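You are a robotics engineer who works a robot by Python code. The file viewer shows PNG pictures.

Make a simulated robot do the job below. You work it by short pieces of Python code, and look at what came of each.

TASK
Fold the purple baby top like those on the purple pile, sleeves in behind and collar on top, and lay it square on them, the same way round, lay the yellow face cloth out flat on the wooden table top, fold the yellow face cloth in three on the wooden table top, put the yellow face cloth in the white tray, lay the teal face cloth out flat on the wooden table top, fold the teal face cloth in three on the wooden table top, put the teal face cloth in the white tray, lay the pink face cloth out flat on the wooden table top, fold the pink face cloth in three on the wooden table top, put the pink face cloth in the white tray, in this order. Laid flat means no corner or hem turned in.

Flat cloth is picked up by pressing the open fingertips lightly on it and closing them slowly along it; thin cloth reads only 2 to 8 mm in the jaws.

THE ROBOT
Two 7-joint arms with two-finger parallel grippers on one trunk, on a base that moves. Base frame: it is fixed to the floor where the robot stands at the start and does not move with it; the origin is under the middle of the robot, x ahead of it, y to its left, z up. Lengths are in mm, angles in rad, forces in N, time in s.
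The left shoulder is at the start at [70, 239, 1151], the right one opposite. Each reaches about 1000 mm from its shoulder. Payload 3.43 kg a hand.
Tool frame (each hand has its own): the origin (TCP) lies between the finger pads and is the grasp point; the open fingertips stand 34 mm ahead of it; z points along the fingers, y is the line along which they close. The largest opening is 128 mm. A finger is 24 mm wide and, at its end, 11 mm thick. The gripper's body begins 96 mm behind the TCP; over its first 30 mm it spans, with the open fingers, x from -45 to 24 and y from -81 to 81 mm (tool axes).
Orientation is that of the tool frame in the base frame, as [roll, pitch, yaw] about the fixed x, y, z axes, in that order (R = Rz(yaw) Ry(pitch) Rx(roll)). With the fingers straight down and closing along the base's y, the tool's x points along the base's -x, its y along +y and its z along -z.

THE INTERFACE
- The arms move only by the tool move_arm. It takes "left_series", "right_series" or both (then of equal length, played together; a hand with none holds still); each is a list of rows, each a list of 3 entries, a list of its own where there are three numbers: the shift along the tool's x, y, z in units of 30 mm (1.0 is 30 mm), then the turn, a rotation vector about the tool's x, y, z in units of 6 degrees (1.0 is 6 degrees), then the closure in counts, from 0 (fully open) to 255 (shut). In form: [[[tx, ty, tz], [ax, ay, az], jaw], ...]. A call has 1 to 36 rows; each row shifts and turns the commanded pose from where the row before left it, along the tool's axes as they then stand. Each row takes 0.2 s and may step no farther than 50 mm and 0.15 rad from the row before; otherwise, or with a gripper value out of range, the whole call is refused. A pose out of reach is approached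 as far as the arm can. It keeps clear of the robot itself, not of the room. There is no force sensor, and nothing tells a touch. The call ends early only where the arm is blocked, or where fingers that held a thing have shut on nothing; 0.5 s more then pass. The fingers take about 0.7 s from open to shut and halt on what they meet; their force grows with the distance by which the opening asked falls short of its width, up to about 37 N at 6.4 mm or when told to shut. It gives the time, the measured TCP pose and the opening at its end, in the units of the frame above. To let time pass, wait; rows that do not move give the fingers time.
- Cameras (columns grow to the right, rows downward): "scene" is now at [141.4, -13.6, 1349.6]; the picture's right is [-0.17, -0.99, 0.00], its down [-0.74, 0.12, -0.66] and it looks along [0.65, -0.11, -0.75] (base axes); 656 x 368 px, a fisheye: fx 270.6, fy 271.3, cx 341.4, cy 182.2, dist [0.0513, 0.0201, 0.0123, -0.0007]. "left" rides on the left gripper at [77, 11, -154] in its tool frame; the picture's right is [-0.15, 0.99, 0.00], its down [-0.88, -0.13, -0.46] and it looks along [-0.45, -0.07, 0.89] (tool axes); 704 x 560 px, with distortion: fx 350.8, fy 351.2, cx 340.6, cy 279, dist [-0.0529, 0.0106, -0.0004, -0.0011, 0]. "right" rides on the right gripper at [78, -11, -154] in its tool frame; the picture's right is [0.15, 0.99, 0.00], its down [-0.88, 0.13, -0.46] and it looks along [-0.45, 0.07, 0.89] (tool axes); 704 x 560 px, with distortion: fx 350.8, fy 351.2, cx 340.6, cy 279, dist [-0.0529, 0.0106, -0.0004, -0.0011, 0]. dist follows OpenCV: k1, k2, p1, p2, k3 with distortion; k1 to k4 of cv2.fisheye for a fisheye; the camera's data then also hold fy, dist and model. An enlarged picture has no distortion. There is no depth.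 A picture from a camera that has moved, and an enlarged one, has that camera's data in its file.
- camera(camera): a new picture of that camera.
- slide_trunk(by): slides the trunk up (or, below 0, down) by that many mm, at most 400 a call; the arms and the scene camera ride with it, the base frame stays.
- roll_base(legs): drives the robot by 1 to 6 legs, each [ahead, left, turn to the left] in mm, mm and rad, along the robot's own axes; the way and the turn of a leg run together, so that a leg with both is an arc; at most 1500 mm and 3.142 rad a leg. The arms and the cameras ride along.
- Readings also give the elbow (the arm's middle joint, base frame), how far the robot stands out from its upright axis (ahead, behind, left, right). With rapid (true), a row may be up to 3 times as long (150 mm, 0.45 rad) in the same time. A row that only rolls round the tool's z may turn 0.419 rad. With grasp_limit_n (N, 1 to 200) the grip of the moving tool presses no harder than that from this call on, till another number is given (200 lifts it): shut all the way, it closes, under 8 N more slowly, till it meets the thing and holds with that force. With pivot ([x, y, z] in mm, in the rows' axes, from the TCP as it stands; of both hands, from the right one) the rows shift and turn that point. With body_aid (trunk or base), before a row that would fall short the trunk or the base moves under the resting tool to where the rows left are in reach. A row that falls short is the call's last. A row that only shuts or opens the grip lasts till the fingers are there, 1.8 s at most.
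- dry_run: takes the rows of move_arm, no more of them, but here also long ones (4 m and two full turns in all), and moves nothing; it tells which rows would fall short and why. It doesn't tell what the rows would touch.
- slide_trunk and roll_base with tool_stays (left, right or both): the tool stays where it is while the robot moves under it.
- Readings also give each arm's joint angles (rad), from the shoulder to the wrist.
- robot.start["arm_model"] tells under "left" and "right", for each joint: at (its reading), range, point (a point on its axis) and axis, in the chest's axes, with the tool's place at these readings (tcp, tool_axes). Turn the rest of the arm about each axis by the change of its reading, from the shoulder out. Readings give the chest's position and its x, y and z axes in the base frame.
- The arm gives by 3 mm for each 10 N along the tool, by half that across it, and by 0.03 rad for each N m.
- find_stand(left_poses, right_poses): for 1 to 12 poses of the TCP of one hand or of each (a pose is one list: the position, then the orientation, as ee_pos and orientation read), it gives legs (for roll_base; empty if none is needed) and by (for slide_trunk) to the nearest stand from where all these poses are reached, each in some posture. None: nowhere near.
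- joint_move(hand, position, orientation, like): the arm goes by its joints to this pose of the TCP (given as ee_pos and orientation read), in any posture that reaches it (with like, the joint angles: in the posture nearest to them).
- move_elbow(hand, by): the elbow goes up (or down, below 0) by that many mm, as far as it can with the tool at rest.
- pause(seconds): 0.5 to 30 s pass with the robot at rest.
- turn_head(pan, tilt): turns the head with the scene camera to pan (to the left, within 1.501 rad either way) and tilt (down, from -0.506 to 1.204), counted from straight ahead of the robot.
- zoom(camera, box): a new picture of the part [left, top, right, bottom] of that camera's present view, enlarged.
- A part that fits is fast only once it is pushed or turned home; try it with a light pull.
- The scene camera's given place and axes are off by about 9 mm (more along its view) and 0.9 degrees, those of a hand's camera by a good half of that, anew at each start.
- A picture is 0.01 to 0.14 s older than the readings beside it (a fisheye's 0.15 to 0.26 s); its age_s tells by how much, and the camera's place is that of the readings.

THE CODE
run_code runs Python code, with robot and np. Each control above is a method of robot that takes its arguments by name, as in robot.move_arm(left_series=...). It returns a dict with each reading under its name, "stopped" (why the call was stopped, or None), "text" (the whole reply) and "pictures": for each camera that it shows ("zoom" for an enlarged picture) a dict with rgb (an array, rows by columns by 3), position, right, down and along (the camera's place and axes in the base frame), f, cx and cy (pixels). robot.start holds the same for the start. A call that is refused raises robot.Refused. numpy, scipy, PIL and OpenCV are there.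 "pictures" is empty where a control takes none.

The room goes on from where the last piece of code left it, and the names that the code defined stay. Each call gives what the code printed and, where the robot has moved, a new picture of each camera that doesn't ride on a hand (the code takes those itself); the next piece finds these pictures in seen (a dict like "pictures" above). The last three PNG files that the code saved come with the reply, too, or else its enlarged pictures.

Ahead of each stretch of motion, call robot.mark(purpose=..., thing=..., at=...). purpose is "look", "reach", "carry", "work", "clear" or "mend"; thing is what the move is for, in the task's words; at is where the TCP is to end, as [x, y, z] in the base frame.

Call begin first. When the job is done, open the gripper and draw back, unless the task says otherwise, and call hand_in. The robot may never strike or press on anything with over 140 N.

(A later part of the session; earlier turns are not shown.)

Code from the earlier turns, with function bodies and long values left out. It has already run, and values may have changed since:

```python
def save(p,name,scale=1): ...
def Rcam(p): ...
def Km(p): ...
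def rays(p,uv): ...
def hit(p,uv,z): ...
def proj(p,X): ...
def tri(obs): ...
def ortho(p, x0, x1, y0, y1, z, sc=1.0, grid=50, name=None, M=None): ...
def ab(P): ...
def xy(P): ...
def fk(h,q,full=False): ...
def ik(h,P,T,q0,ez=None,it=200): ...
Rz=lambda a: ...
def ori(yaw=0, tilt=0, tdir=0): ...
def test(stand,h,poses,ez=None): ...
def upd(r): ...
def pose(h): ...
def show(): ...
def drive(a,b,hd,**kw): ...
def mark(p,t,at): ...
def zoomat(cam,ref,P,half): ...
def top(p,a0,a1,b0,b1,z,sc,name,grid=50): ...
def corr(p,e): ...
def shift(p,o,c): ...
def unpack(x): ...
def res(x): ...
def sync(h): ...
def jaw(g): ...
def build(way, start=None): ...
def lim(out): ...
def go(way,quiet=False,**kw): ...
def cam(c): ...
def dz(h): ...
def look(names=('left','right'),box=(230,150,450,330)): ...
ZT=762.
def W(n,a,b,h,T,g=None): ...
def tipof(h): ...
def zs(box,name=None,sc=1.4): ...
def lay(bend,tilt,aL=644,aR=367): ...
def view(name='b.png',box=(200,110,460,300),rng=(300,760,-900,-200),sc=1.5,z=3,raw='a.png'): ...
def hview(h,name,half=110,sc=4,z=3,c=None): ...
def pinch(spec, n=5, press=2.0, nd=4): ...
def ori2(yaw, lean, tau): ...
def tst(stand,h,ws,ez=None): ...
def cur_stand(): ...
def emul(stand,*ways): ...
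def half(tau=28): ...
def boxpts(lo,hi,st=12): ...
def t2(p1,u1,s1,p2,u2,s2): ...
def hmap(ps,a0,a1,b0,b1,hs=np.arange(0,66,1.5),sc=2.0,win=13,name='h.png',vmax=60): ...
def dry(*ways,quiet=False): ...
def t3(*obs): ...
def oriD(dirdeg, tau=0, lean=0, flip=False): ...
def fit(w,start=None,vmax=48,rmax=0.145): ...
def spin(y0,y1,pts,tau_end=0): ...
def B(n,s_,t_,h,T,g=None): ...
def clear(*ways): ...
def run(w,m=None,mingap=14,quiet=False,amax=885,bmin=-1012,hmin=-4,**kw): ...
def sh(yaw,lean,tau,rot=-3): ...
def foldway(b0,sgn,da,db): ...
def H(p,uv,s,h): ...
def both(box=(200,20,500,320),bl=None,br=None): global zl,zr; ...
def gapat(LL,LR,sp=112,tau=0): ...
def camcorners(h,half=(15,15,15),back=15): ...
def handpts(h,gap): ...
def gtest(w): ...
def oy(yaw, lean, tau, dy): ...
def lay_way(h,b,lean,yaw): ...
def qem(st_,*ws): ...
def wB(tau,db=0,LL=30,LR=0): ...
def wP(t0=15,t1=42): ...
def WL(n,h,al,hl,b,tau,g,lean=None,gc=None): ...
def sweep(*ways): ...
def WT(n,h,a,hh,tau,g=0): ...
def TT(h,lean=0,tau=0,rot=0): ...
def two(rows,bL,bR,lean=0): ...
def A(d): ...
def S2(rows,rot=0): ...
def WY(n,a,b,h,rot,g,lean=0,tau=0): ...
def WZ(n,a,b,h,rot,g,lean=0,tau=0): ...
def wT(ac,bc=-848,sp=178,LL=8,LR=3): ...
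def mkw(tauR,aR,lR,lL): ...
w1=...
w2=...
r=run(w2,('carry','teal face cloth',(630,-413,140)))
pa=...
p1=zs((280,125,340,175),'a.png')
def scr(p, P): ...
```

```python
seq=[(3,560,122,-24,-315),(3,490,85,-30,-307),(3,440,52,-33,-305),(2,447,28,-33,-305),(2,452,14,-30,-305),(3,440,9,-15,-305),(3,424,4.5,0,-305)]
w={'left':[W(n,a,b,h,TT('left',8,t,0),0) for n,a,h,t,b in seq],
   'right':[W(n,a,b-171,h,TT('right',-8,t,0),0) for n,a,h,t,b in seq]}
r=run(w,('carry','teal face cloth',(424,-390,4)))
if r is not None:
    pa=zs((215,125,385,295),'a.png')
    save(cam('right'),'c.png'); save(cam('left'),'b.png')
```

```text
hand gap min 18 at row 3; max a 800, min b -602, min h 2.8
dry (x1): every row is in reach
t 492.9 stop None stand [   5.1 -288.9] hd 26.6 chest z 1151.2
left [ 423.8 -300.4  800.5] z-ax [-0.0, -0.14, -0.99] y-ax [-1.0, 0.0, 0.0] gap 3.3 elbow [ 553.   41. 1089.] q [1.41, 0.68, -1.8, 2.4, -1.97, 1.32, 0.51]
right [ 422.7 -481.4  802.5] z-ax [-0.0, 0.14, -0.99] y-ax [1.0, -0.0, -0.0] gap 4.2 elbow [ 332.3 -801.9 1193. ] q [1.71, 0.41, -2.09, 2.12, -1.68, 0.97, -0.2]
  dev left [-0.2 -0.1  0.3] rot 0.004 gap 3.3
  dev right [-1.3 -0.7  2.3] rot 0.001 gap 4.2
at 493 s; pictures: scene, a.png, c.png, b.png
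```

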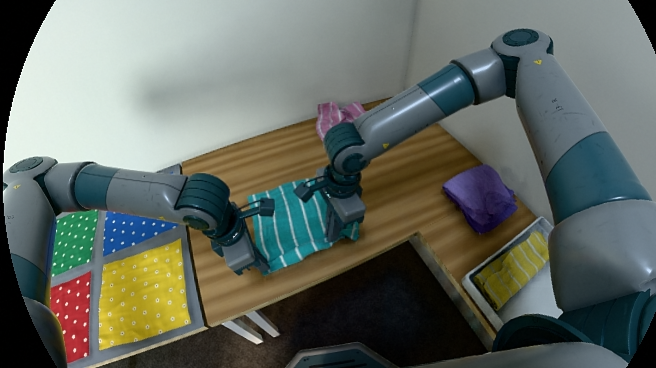

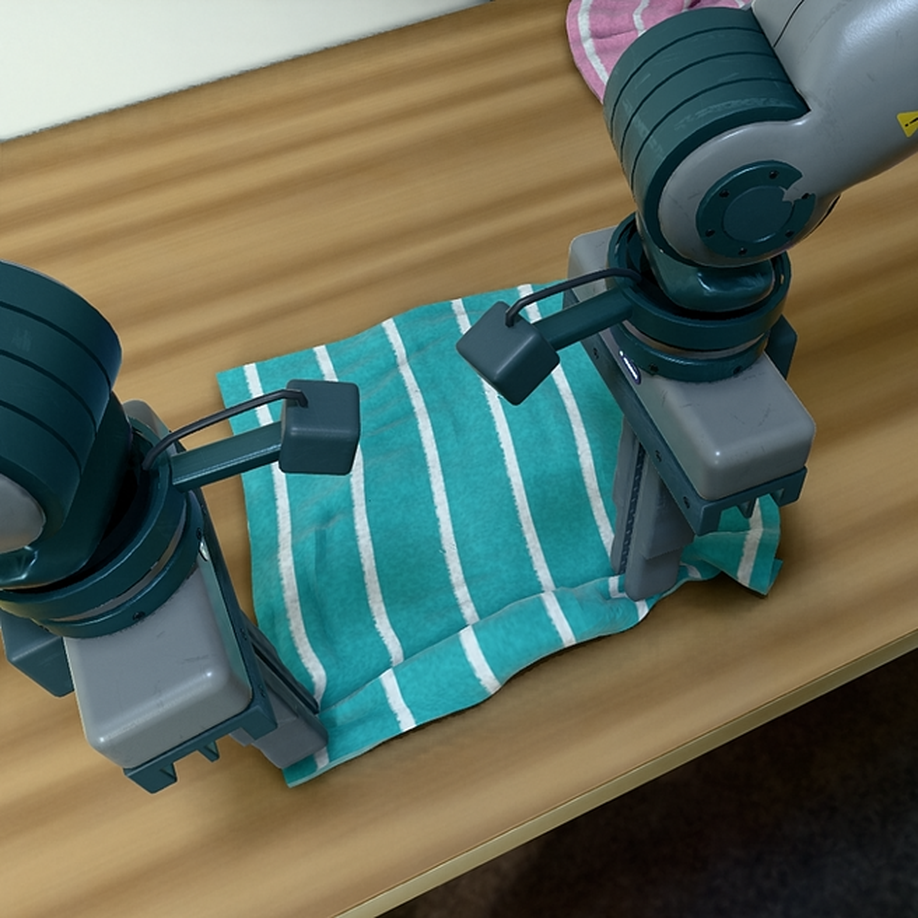

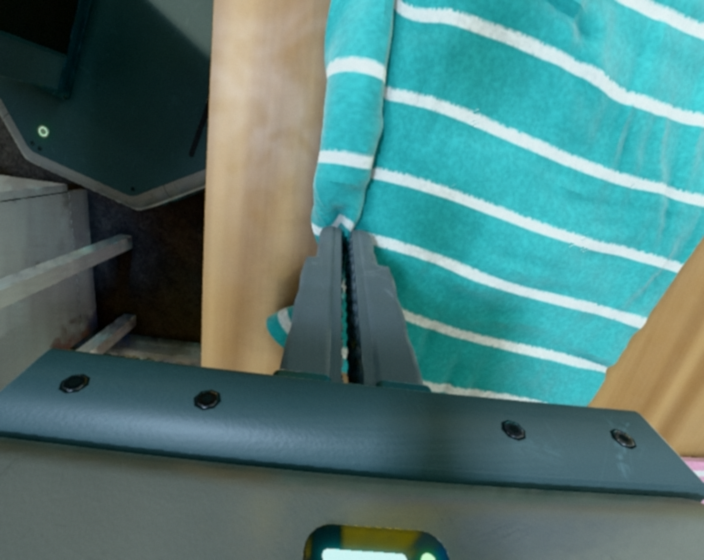

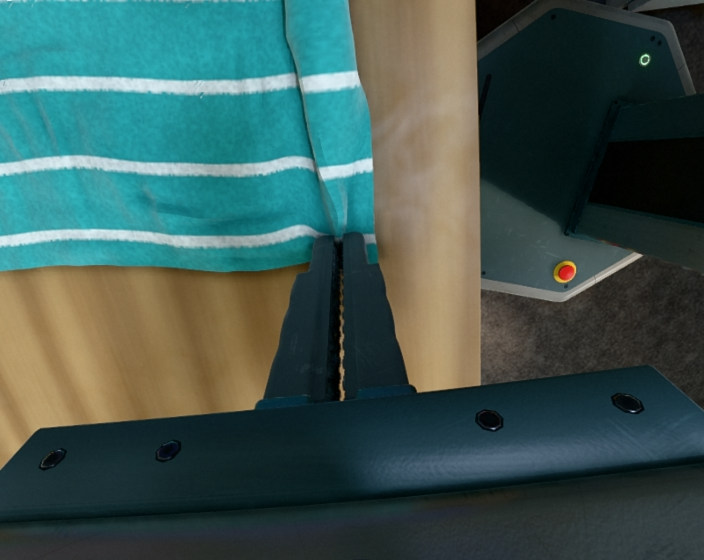

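```python
p1=zs((315,208,370,256),'a.png')
p2=robot.zoom(camera='right',box=[250,140,420,370])['pictures']['zoom']; save(p2,'c.png')
for uv in [(768,597),(782,562),(722,572),(690,580),(640,620),(575,645),(500,688),(288,785),(217,372),(520,288)]:
    print(uv,H(pa,uv,1.4,5))
print(tipof('left'),tipof('right'))
```

```text
(768, 597) [ 387. -526.]
(782, 562) [ 400. -542.]
(722, 572) [ 409. -513.]
(690, 580) [ 412. -497.]
(640, 620) [ 405. -466.]
(575, 645) [ 407. -433.]
(500, 688) [ 404. -393.]
(288, 785) [ 405. -293.]
(217, 372) [ 648. -325.]
(520, 288) [ 628. -498.]
[ 423.7 -305.2    4.8] [ 422.7 -476.6    6.8]
at 493 s; pictures: a.png, c.png
```

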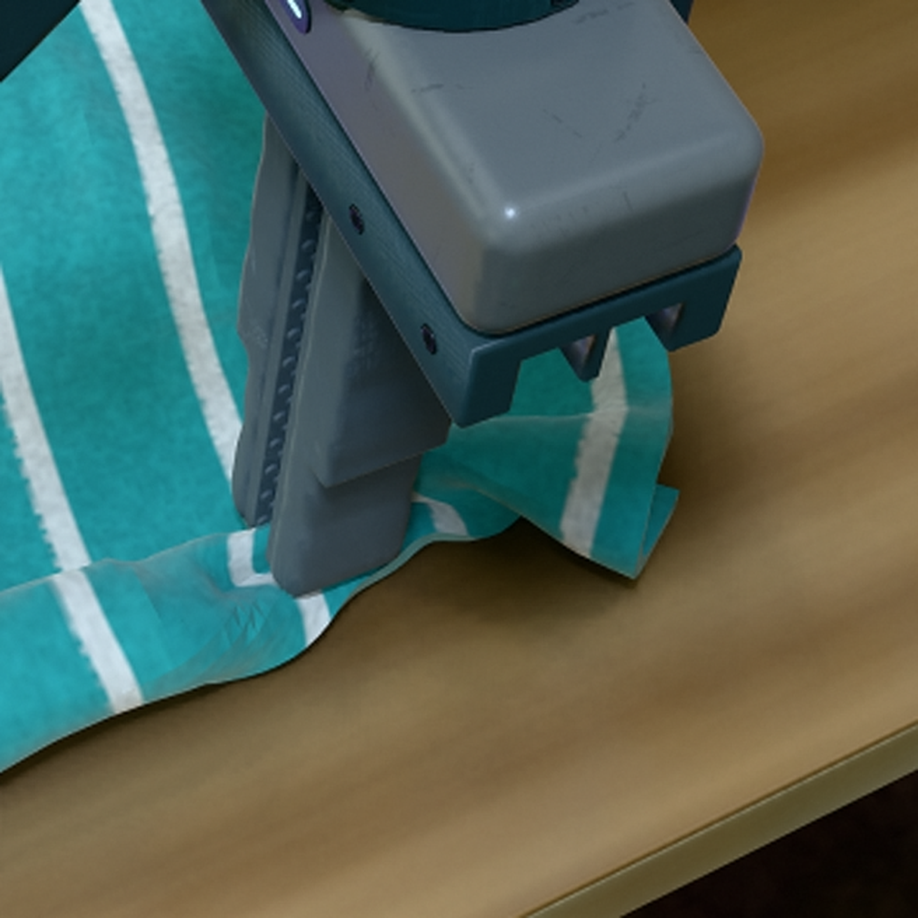

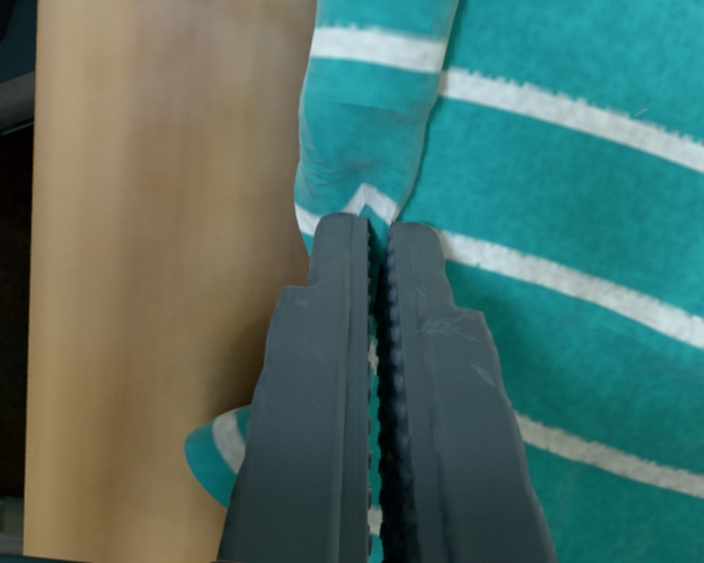

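```python
TL=TT('left',5,0,0); TR=TT('right',-5,0,0)
print(clear({'left':[W(2,424,-305,1.0,TL,0)],'right':[W(2,424,-476,2.0,TR,0)]}))
TL=TT('left',8,0,0); TR=TT('right',-7,0,0)
w={'left':[W(1,424,-305,1.5,TL,0),W(5,410,-305,1.5,TL,32),W(1,410,-305,1.5,TL,32),W(2,410,-303,28,TL,32),W(6,430,-270,115,TT('left',10,0,0),32)],
   'right':[W(1,424,-476,2.0,TR,0),W(5,428,-476,1.5,TR,38),W(1,428,-476,1.5,TR,38),W(2,428,-478,30,TR,38),W(6,560,-575,100,TT('right',-4,0,0),20)]}
r=run(w,('clear','teal face cloth',(560,-575,100)))
if r is not None:
    pa=zs((215,125,385,295),'a.png')
    save(cam('right'),'c.png'); save(cam('left'),'b.png')
```

```text
hand gap min 1 at row 2; max a 505, min b -575, min h -0.0
(np.float64(1.0843475252251653), np.float64(505.0), np.float64(-574.7057335240661), np.float64(-0.045868912971855025))
hand gap min 14 at row 1; max a 641, min b -652, min h -0.2
dry (x1): every row is in reach
t 497.3 stop None stand [   5.2 -288.9] hd 26.6 chest z 1151.2
left [ 429.9 -264.   910.5] z-ax [0.0, -0.17, -0.99] y-ax [-1.0, 0.0, -0.0] gap 31.9 elbow [ 536.7   95.5 1163. ] q [1.61, 0.83, -1.65, 2.51, -1.67, 1.36, 0.44]
right [ 559.9 -577.1  896.4] z-ax [0.0, 0.07, -1.0] y-ax [1.0, 0.0, 0.0] gap 20.5 elbow [ 317.5 -809.6 1240. ] q [1.83, 0.44, -2.0, 1.69, -1.32, 1.18, -0.75]
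  dev left [-0.1  0.1  0. ] rot 0.003 gap 31.9
  dev right [-0.1  0.2  0.5] rot 0.002 gap 20.5
at 497 s; pictures: scene, a.png, c.png, b.png
```

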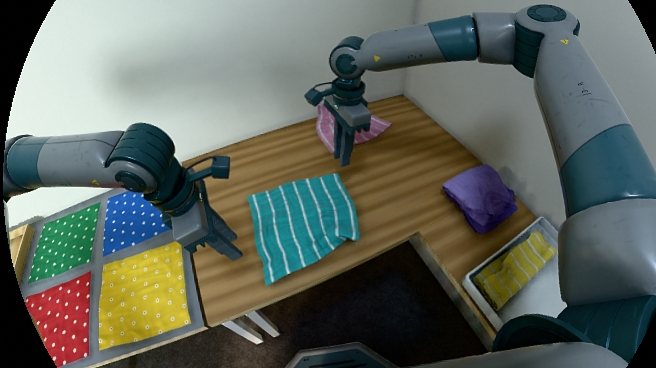

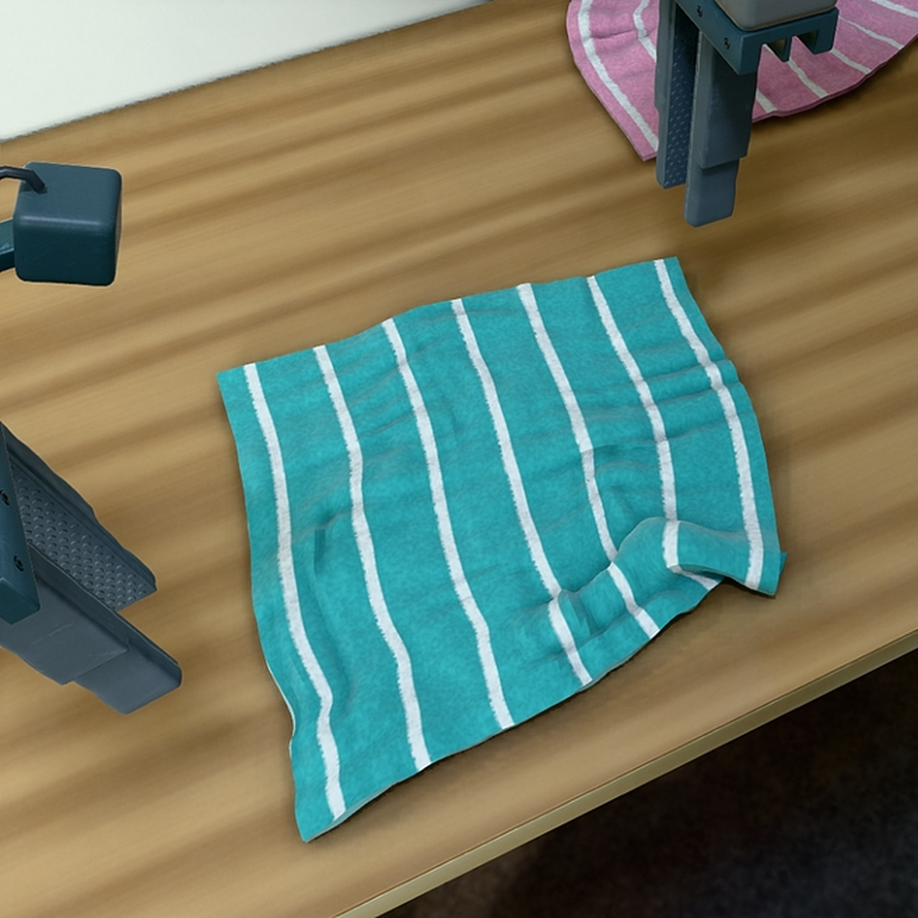

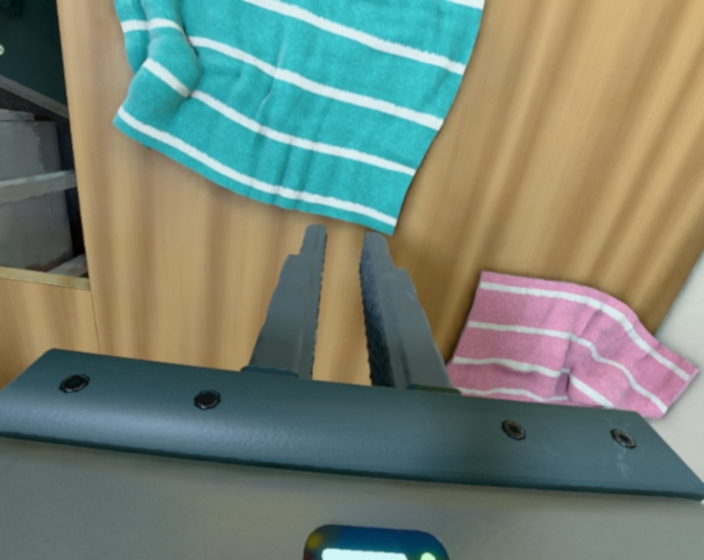

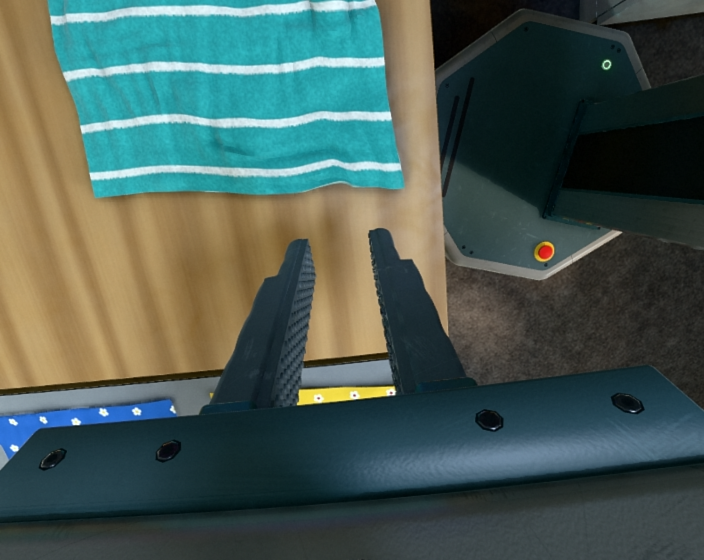

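```python
pr=cam('right'); pl=cam('left')
for nm,uv in dict(FR=(393,235),apex=(113,122),r1=(200,183),r2=(300,212),s6ridge=(146,63),s5hem=(123,27),s6far=(415,172),s5far=(440,125)).items():
    print(nm,H(pr,uv,1,4))
for nm,uv in dict(NL=(403,189),FL=(96,197)).items():
    print(nm,H(pl,uv,1,4))
for nm,uv in dict(NL=(305,841),FL=(217,373),FR=(677,257),apex=(774,596),tip=(786,551),s6hem=(712,587),s5hem=(653,636),s4hem=(588,684),s3=(508,728)).items():
    print(nm,H(pa,uv,1.4,4))
print(t3((pr,(113,122),1),(pa,(774,596),1.4)))
print(t3((pr,(146,63),1),(pa,(673,570),1.4)))
p1=zs((320,208,370,256),'a.png')
p2=robot.zoom(camera='right',box=[70,10,260,200])['pictures']['zoom']; save(p2,'c.png')
```

```text
FR [ 607. -590.]
apex [ 376. -531.]
r1 [ 443. -569.]
r2 [ 526. -582.]
s6ridge [ 403. -487.]
s5hem [ 388. -466.]
s6far [ 614. -536.]
s5far [ 626. -499.]
NL [ 376. -291.]
FL [ 645. -325.]
NL [ 379. -292.]
FL [ 648. -324.]
FR [ 609. -591.]
apex [ 386. -530.]
tip [ 405. -547.]
s6hem [ 405. -505.]
s5hem [ 395. -468.]
s4hem [ 387. -430.]
s3 [ 385. -389.]
(array([ 382. , -528.6,   13.6]), [2.1, 2.1])
(array([ 412.6, -488.4,   22.2]), [0.6, 0.6])
at 497 s; pictures: a.png, c.png
```

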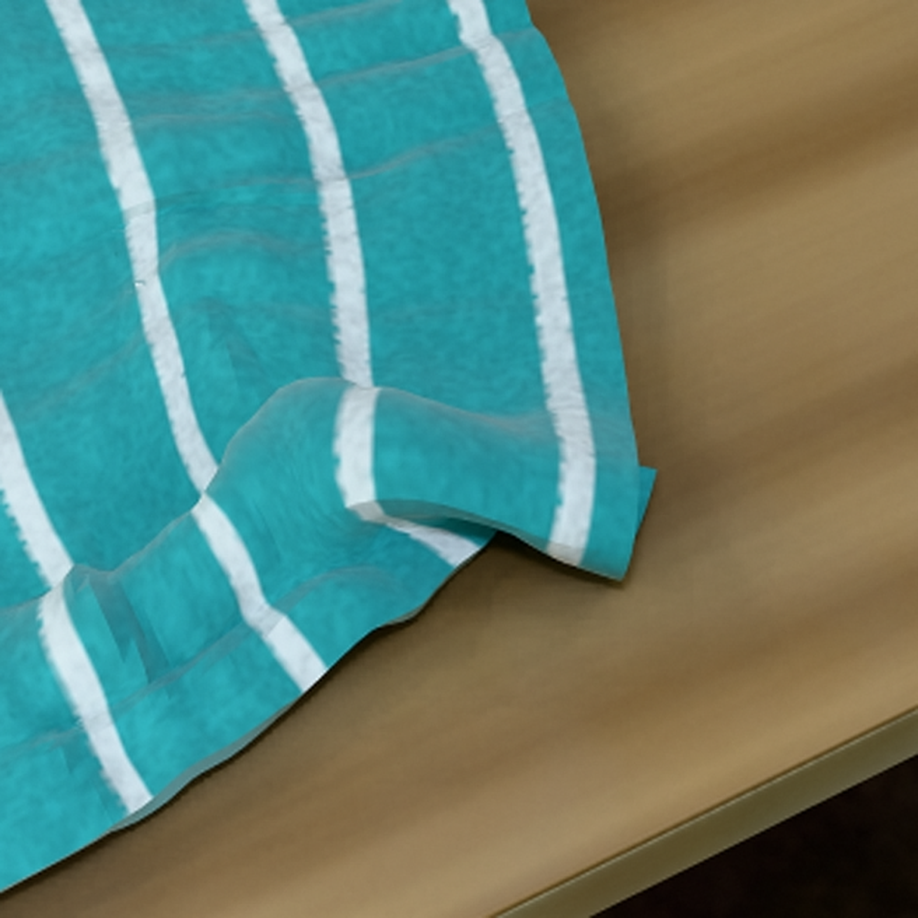

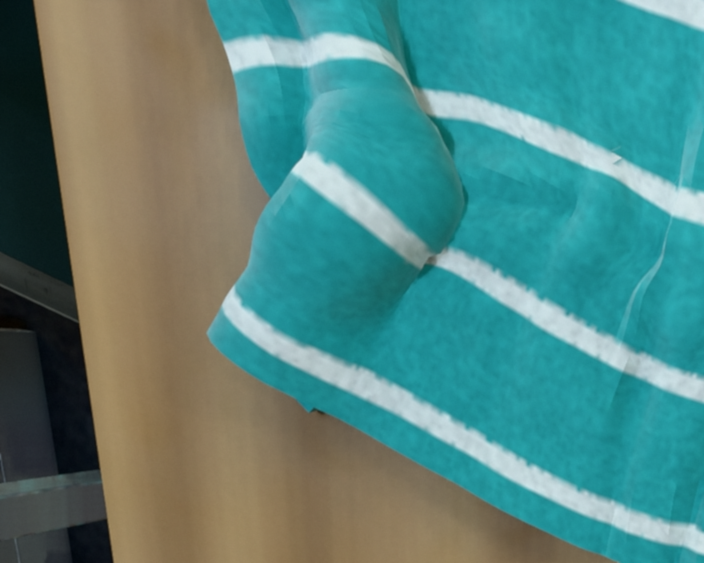

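```python
TL=TT('left',8,0,0); TR=TT('right',-2,0,0)
w={'left':[W(6,393,-462,45,TL,4),W(2,392,-473,10,TL,4),W(2,392,-474,1.8,TL,4),W(1,392,-474,1.8,TL,4),W(8,392,-474,1.8,TL,4),W(1,392,-474,1.8,TL,4)],
   'right':[W(6,588,-573,45,TR,4),W(2,589,-572,10,TR,4),W(2,589,-572,0.7,TR,4),W(1,589,-572,0.7,TR,4),W(8,654,-550,0.7,TR,4),W(1,654,-550,0.7,TR,4)]}
r=run(w,('work','teal face cloth',(654,-550,1)))
if r is not None:
    pa=zs((215,125,385,295),'a.png')
    pl=cam('left'); save(pl,'b.png')
```

```text
hand gap min 77 at row 10; max a 735, min b -652, min h 0.1
dry (x1): every row is in reach
t 501.4 stop None stand [   5.1 -288.9] hd 26.6 chest z 1150.7
left [ 391.5 -469.2  798.4] z-ax [0.01, -0.14, -0.99] y-ax [-1.0, 0.0, -0.01] gap 3.5 elbow [ 565. -152. 1084.] q [1.43, 0.23, -1.77, 2.11, -1.91, 1.34, 0.68]
right [ 653.5 -552.4  798.1] z-ax [-0.01, 0.03, -1.0] y-ax [1.0, 0.0, -0.01] gap 3.7 elbow [ 382.5 -726.2 1157. ] q [1.62, 0.2, -2.0, 1.23, -1.35, 1.17, -0.92]
  dev left [-0.5  0.   0.9] rot 0.006 gap 3.5
  dev right [-0.5 -1.2  1.4] rot 0.007 gap 3.7
at 501 s; pictures: scene, a.png, b.png
```

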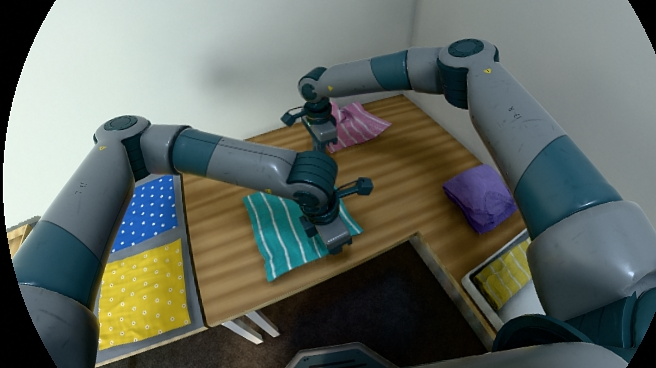

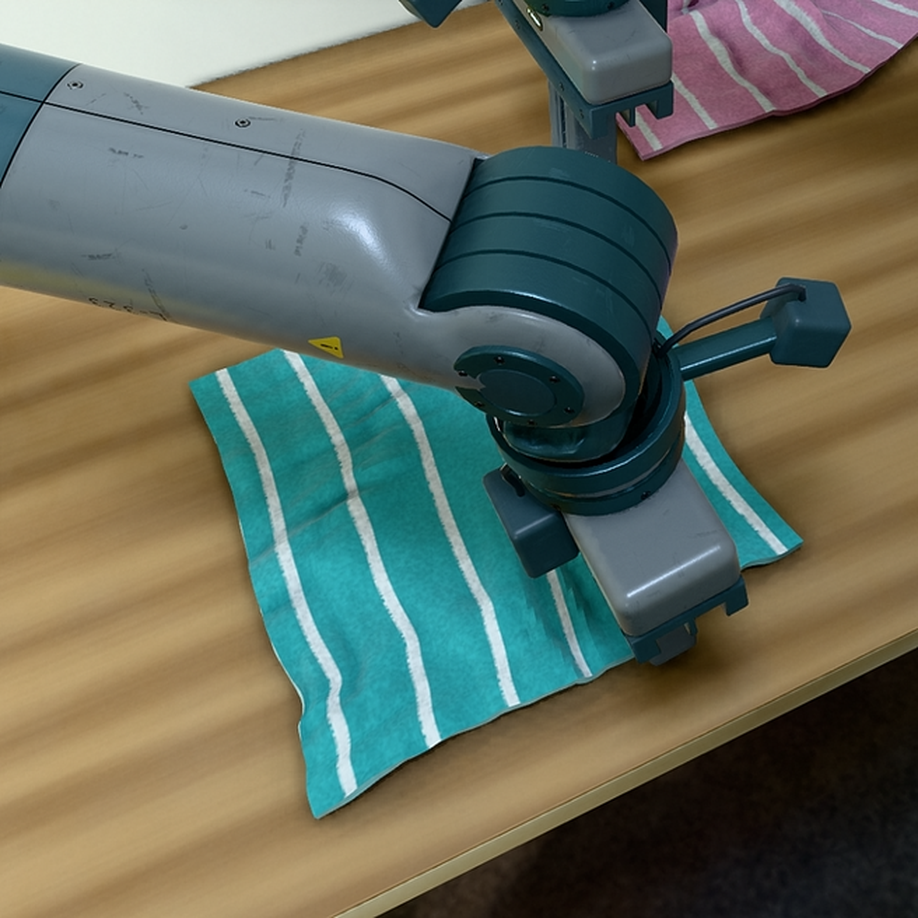

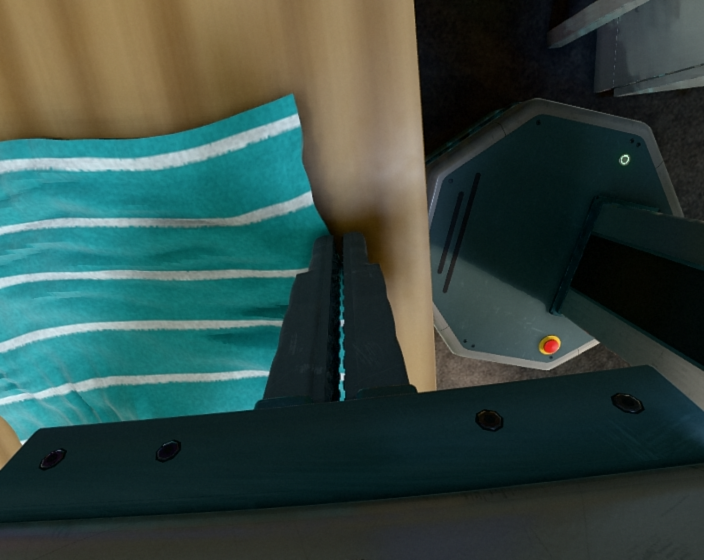

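```python
w={'left':[W(2,392,-472,30,TT('left',8,0,0),10),W(8,625,-325,105,TT('left',6,0,0),35)],
   'right':[W(2,654,-550,30,TT('right',-2,0,0),10),W(8,650,-550,105,TT('right',-6,0,0),35)]}
r=run(w,('clear','teal face cloth',(637,-437,105)))
if r is not None:
    robot.pause(seconds=1.0)
    pa=zs((215,125,385,295),'a.png')
    pl=cam('left'); save(pl,'b.png'); pr=cam('right'); save(pr,'c.png')
```

```text
hand gap min 50 at row 9; max a 735, min b -638, min h 0.1
dry (x1): every row is in reach
t 504.2 stop None stand [   5.2 -288.9] hd 26.6 chest z 1150.7
left [ 625.2 -321.4  900.9] z-ax [-0.0, -0.11, -0.99] y-ax [-1.0, 0.01, 0.0] gap 35.2 elbow [ 558.6   36.8 1161. ] q [1.61, 0.68, -1.66, 1.84, -1.55, 1.4, -0.09]
right [ 650.4 -553.7  900.8] z-ax [0.0, 0.1, -0.99] y-ax [1.0, 0.0, 0.0] gap 35.4 elbow [ 364.9 -750.9 1213. ] q [1.74, 0.27, -1.92, 1.31, -1.24, 1.26, -0.95]
  dev left [0.2 0.1 0.1] rot 0.007 gap 35.2
  dev right [ 0.4 -0.1 -0. ] rot 0.004 gap 35.4
at 505 s; pictures: scene, a.png, b.png, c.png
```

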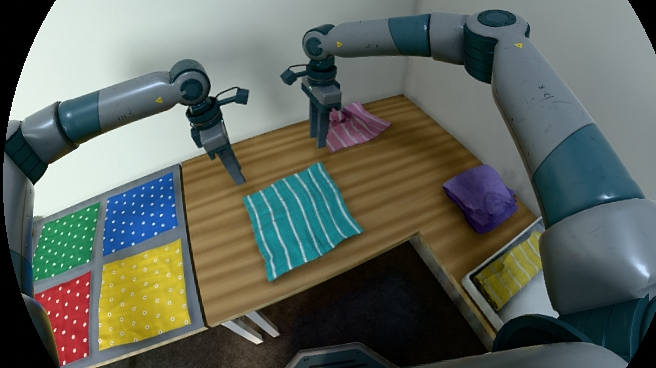

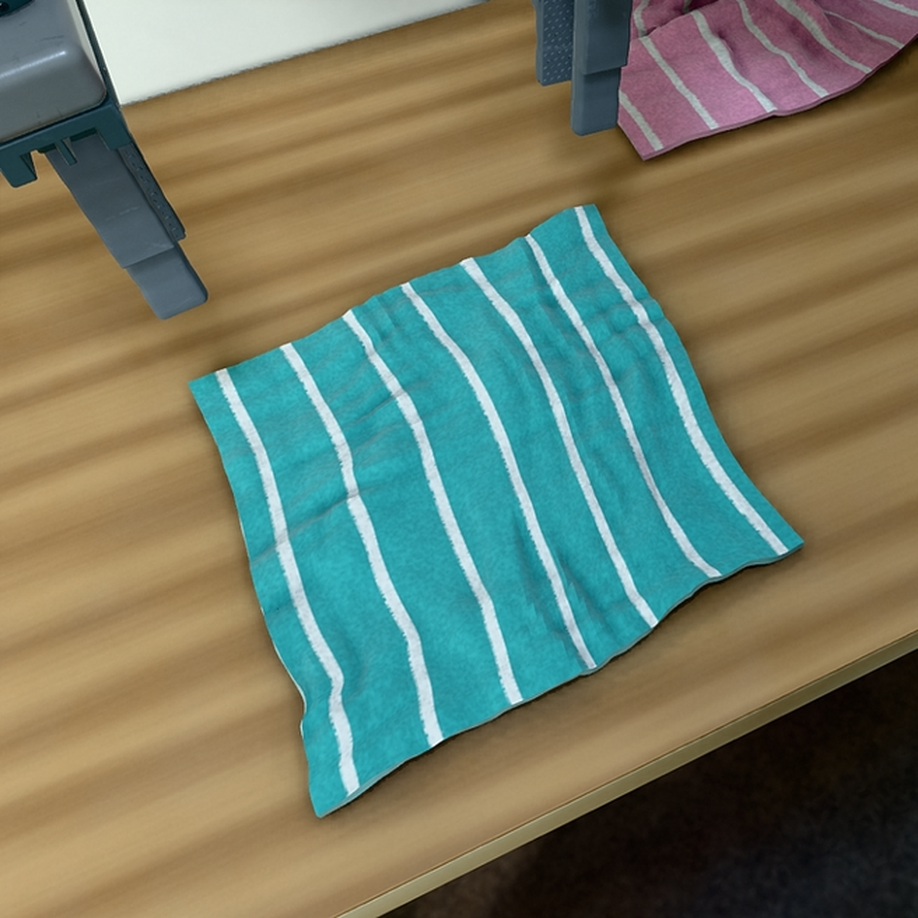

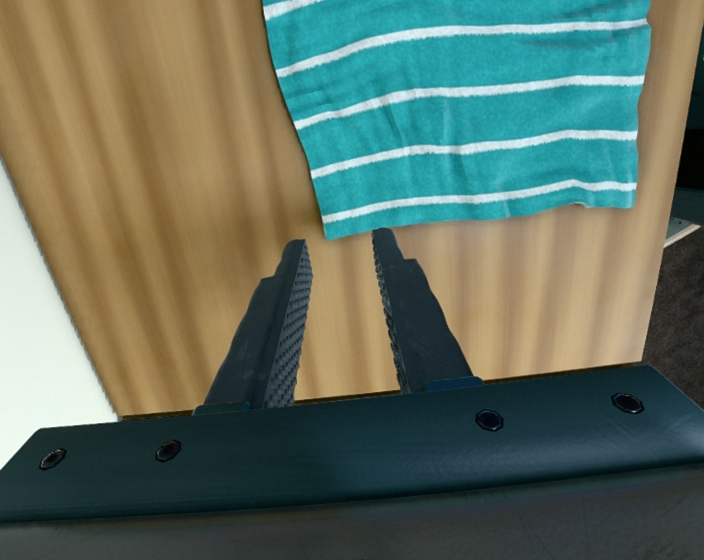

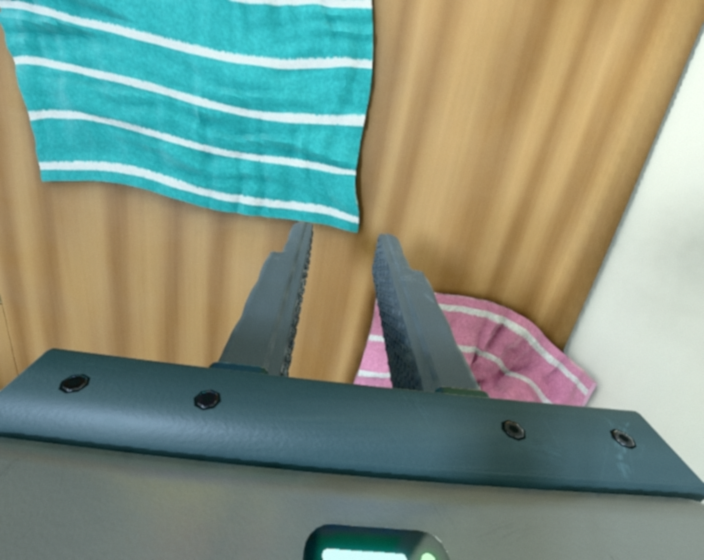

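```python
for nm,uv in dict(FL=(326,239),f1=(323,219),f2=(312,175),f3=(295,125),f4=(277,74),NL=(635,207),n1=(636,186),n2=(637,134),n3=(644,80),n4=(649,22)).items():
    print('L',nm,H(pl,uv,1,3))
for nm,uv in dict(FR=(358,231),f7=(358,219),f6=(356,172),f5=(365,120),f4=(373,65),NR=(42,181),n7=(39,166),n6=(29,116),n5=(14,62)).items():
    print('R',nm,H(pr,uv,1,3))
for nm,uv in dict(FL=(189,381),FR=(595,205),NL=(320,817),NR=(803,543)).items():
    print('S',nm,H(pa,uv,1.4,3))
print(t3((pl,(326,239),1),(pa,(189,381),1.4)))
print(t3((pr,(358,231),1),(pa,(595,205),1.4)))
print(t3((pl,(635,207),1),(pa,(320,817),1.4)))
print(t3((pr,(42,181),1),(pa,(803,543),1.4)))
print(t3((pl,(277,74),1),(pr,(373,65),1)))
top(pa,340,720,-620,-240,ZT+3,2.4,'a.png',20)
top(pl,340,720,-620,-240,ZT+3,2.4,'b.png',20)
top(pr,340,720,-620,-240,ZT+3,2.4,'c.png',20)
```

```text
L FL [ 642. -308.]
L f1 [ 642. -326.]
L f2 [ 645. -362.]
L f3 [ 651. -402.]
L f4 [ 658. -439.]
L NL [ 376. -298.]
L n1 [ 377. -316.]
L n2 [ 382. -358.]
L n3 [ 381. -397.]
L n4 [ 382. -435.]
R FR [ 668. -564.]
R f7 [ 666. -554.]
R f6 [ 658. -515.]
R f5 [ 659. -475.]
R f4 [ 659. -437.]
R NR [ 398. -558.]
R n7 [ 397. -546.]
R n6 [ 394. -508.]
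R n5 [ 389. -470.]
S FL [ 651. -309.]
S FR [ 672. -566.]
S NL [ 386. -301.]
S NR [ 406. -558.]
(array([ 641.1, -310.2,   13.5]), [0.3, 0.3])
(array([ 667.4, -563.6,    8.2]), [0.7, 0.7])
(array([ 382.6, -301.3,   11.3]), [0.7, 0.7])
(array([ 403. , -556. ,    9.4]), [0.7, 0.7])
(array([ 657.8, -437.7,    7.8]), [0.8, 0.8])
at 505 s; pictures: a.png, b.png, c.png
```

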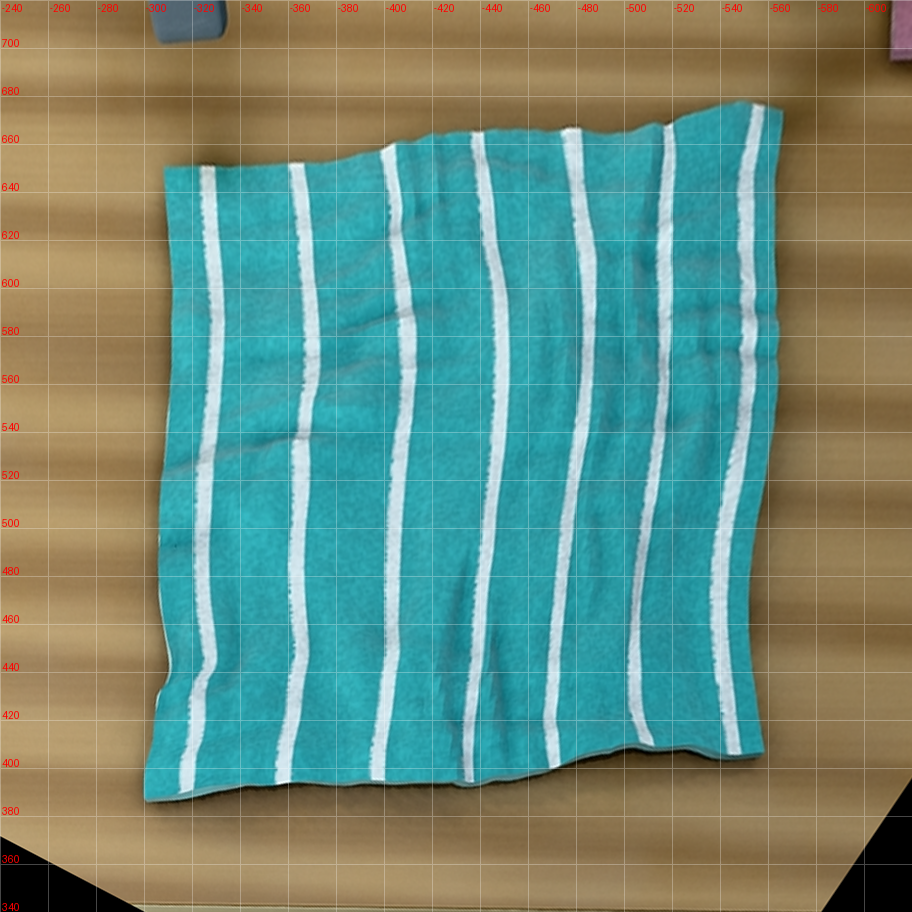

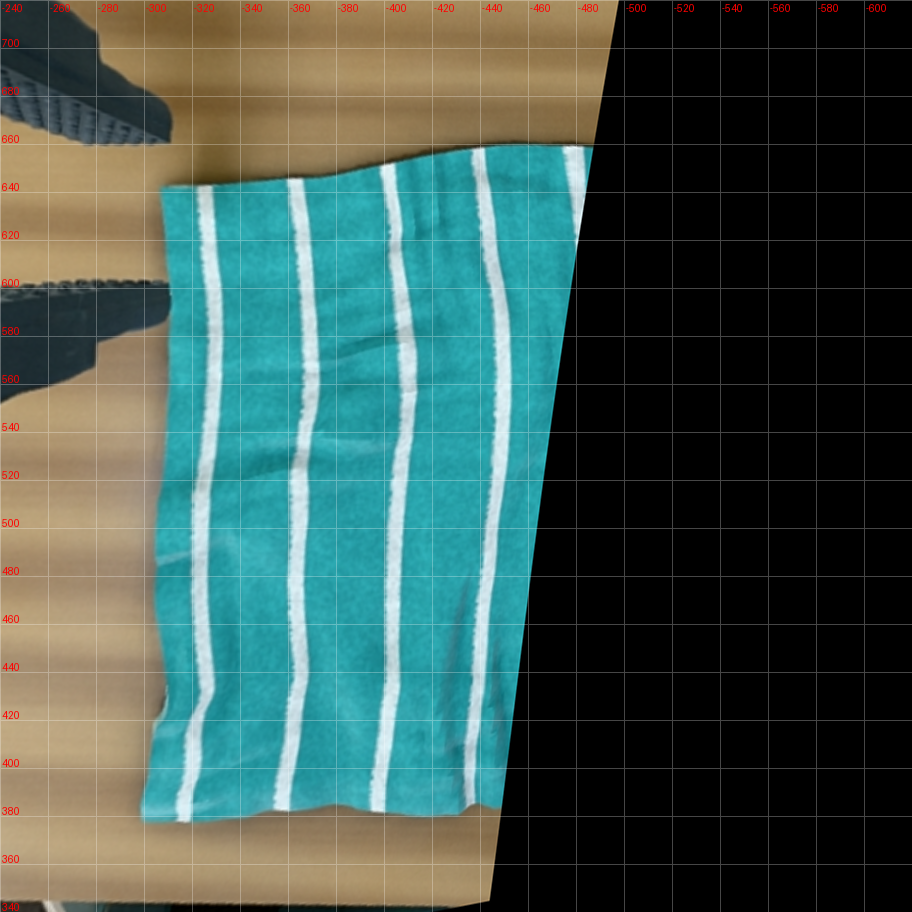

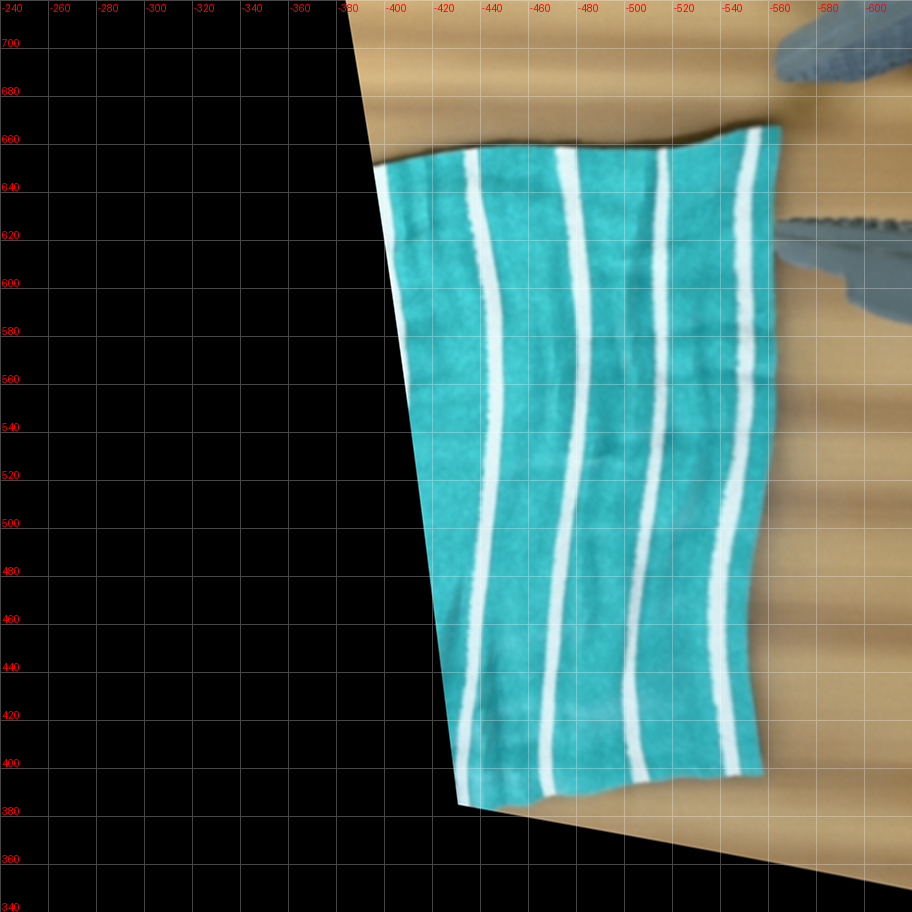

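```python
import cv2
from PIL import Image
im=np.array(Image.open('a.png').convert('RGB')).astype(int)
def topimg(p,a0,a1,b0,b1,h,sc):
    A,B=np.meshgrid(np.arange(a1,a0,-1/sc),np.arange(b1,b0,-1/sc),indexing='ij')
    P=np.stack([A,B,np.zeros_like(A)],-1)@Rz(45).T; P[...,2]=ZT+h
    d=P-np.array(p['position']); z=d@np.array(p['along'])
    u=p['cx']+p['f']*(d@np.array(p['right']))/z; v=p['cy']+p['f']*(d@np.array(p['down']))/z
    return cv2.remap(p['rgb'],u.astype('f4'),v.astype('f4'),cv2.INTER_LINEAR)
t=topimg(pa,350,700,-600,-270,3,2).astype(int)
m=((t[...,2]>t[...,0]-12)&(t[...,1]>90)).astype('u1')
m=cv2.morphologyEx(m,cv2.MORPH_CLOSE,np.ones((7,7),'u1'))
n,lab,st_,_=cv2.connectedComponentsWithStats(m); k=1+np.argmax(st_[1:,4]); print('area',st_[k,4]/4,st_[k,4]/4/270**2)
pz=robot.zoom(camera='left',box=[500,120,680,260])['pictures']['zoom']; save(pz,'b.png')
p1=zs((240,225,300,285),'c.png')
```

```text
area 66931.5 0.9181275720164609
at 505 s; pictures: b.png, c.png
```

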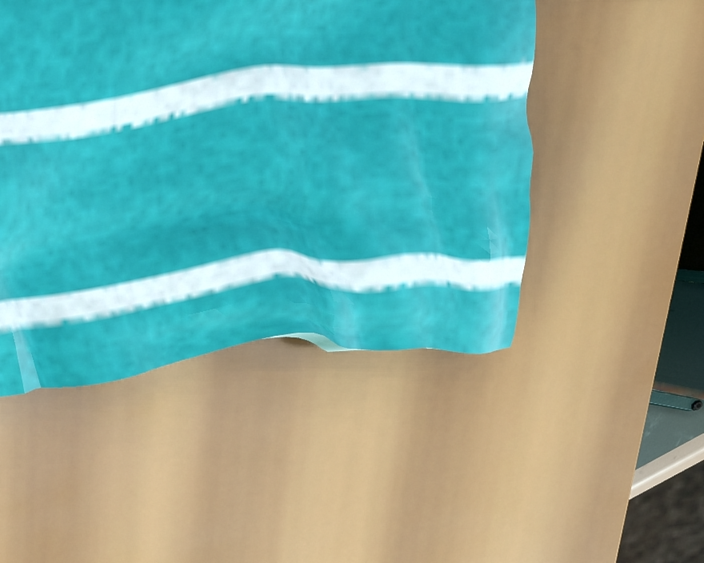

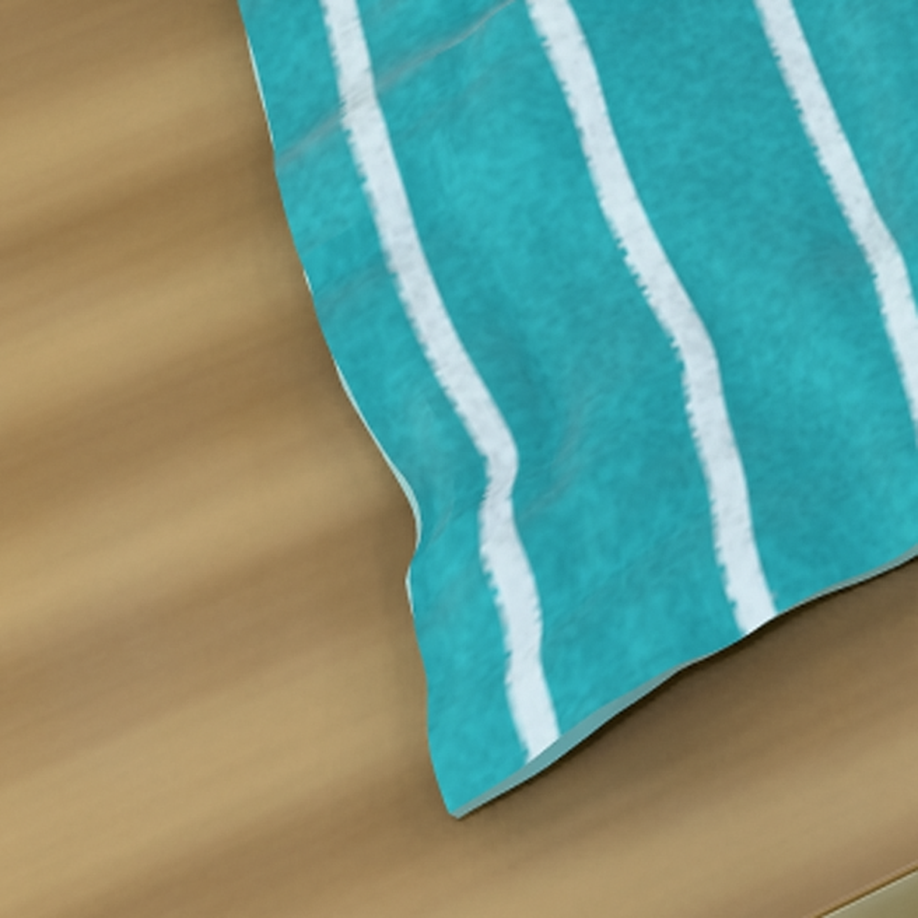

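```python
TL=TT('left',0,0,0); TR=TT('right',0,0,-4)
w={'left':[W(5,518,-326,40,TL,118),W(2,510,-326,8,TL,118),W(2,510,-326,0.3,TL,118),W(4,517,-314,0.3,TL,118),W(1,517,-314,0.3,TL,118),W(2,519,-314,30,TL,118),W(5,632,-325,95,TT('left',4,0,0),35)],
   'right':[W(5,538,-541,40,TR,118),W(2,530,-541,8,TR,118),W(2,530,-541,0.3,TR,118),W(4,523,-553,0.3,TR,118),W(1,523,-553,0.3,TR,118),W(2,525,-553,30,TR,118),W(5,642,-548,95,TT('right',-4,0,0),35)]}
r=run(w,('work','teal face cloth',(520,-434,0)))
if r is not None:
    robot.pause(seconds=1.0)
    pa=zs((215,125,385,295),'a.png')
    pl=cam('left'); pr=cam('right')
    top(pa,340,720,-620,-240,ZT+3,2.4,'a.png',20)
    top(pl,340,720,-620,-240,ZT+3,2.4,'b.png',20)
    top(pr,340,720,-620,-240,ZT+3,2.4,'c.png',20)
    def area(pa):
        t=topimg(pa,350,690,-600,-270,3,2).astype(int)
        m=((t[...,2]>t[...,0]-12)&(t[...,1]>90)).astype('u1')
        m=cv2.morphologyEx(m,cv2.MORPH_CLOSE,np.ones((7,7),'u1'))
        n,lab,st_,_=cv2.connectedComponentsWithStats(m); k=1+np.argmax(st_[1:,4]); print('area',st_[k,4]/4,st_[k,4]/4/270**2)
    area(pa)
```

```text
hand gap min 5 at row 5; max a 731, min b -638, min h 0.3
NOT RUN: clearance
at 505 s; pictures: none, as the robot has not moved
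```

```python
TL=TT('left',3,0,0); TR=TT('right',-3,0,-4)
w={'left':[W(5,518,-326,40,TL,118),W(2,510,-326,8,TL,118),W(2,510,-326,0.8,TL,118),W(4,517,-314,0.8,TL,118),W(1,517,-314,0.8,TL,118),W(2,519,-314,30,TL,118),W(5,632,-325,95,TT('left',4,0,0),35)],
   'right':[W(5,538,-541,40,TR,118),W(2,530,-541,8,TR,118),W(2,530,-541,0.8,TR,118),W(4,523,-553,0.8,TR,118),W(1,523,-553,0.8,TR,118),W(2,525,-553,30,TR,118),W(5,642,-548,95,TT('right',-4,0,0),35)]}
r=run(w,('work','teal face cloth',(520,-434,0)))
def area(pa):
    t=topimg(pa,350,690,-600,-270,3,2).astype(int)
    m=((t[...,2]>t[...,0]-12)&(t[...,1]>90)).astype('u1')
    m=cv2.morphologyEx(m,cv2.MORPH_CLOSE,np.ones((7,7),'u1'))
    n,lab,st_,_=cv2.connectedComponentsWithStats(m); k=1+np.argmax(st_[1:,4]); print('area',st_[k,4]/4,st_[k,4]/4/270**2)
if r is not None:
    robot.pause(seconds=1.0)
    pa=zs((215,125,385,295),'a.png')
    pl=cam('left'); pr=cam('right')
    top(pa,340,720,-620,-240,ZT+3,2.4,'a.png',20)
    top(pl,340,720,-620,-240,ZT+3,2.4,'b.png',20)
    top(pr,340,720,-620,-240,ZT+3,2.4,'c.png',20)
    area(pa)
```

```text
hand gap min 26 at row 6; max a 731, min b -638, min h 0.2
dry (x1): every row is in reach
t 510.1 stop None stand [   5.1 -288.9] hd 26.6 chest z 1150.9
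left [ 632.4 -322.7  891.5] z-ax [0.0, -0.07, -1.0] y-ax [-1.0, 0.01, -0.0] gap 35.2 elbow [ 562.1   24.7 1162. ] q [1.61, 0.65, -1.69, 1.81, -1.56, 1.4, -0.1]
right [ 642.  -550.2  891.4] z-ax [-0.0, 0.07, -1.0] y-ax [1.0, -0.0, -0.0] gap 35.4 elbow [ 365.6 -748.8 1214. ] q [1.75, 0.27, -1.95, 1.35, -1.27, 1.25, -0.9]
  dev left [ 0.4 -0.   0.6] rot 0.006 gap 35.2
  dev right [-0.   0.2  0.5] rot 0.002 gap 35.4
area 70355.75 0.965099451303155
at 511 s; pictures: scene, a.png, b.png, c.png
```

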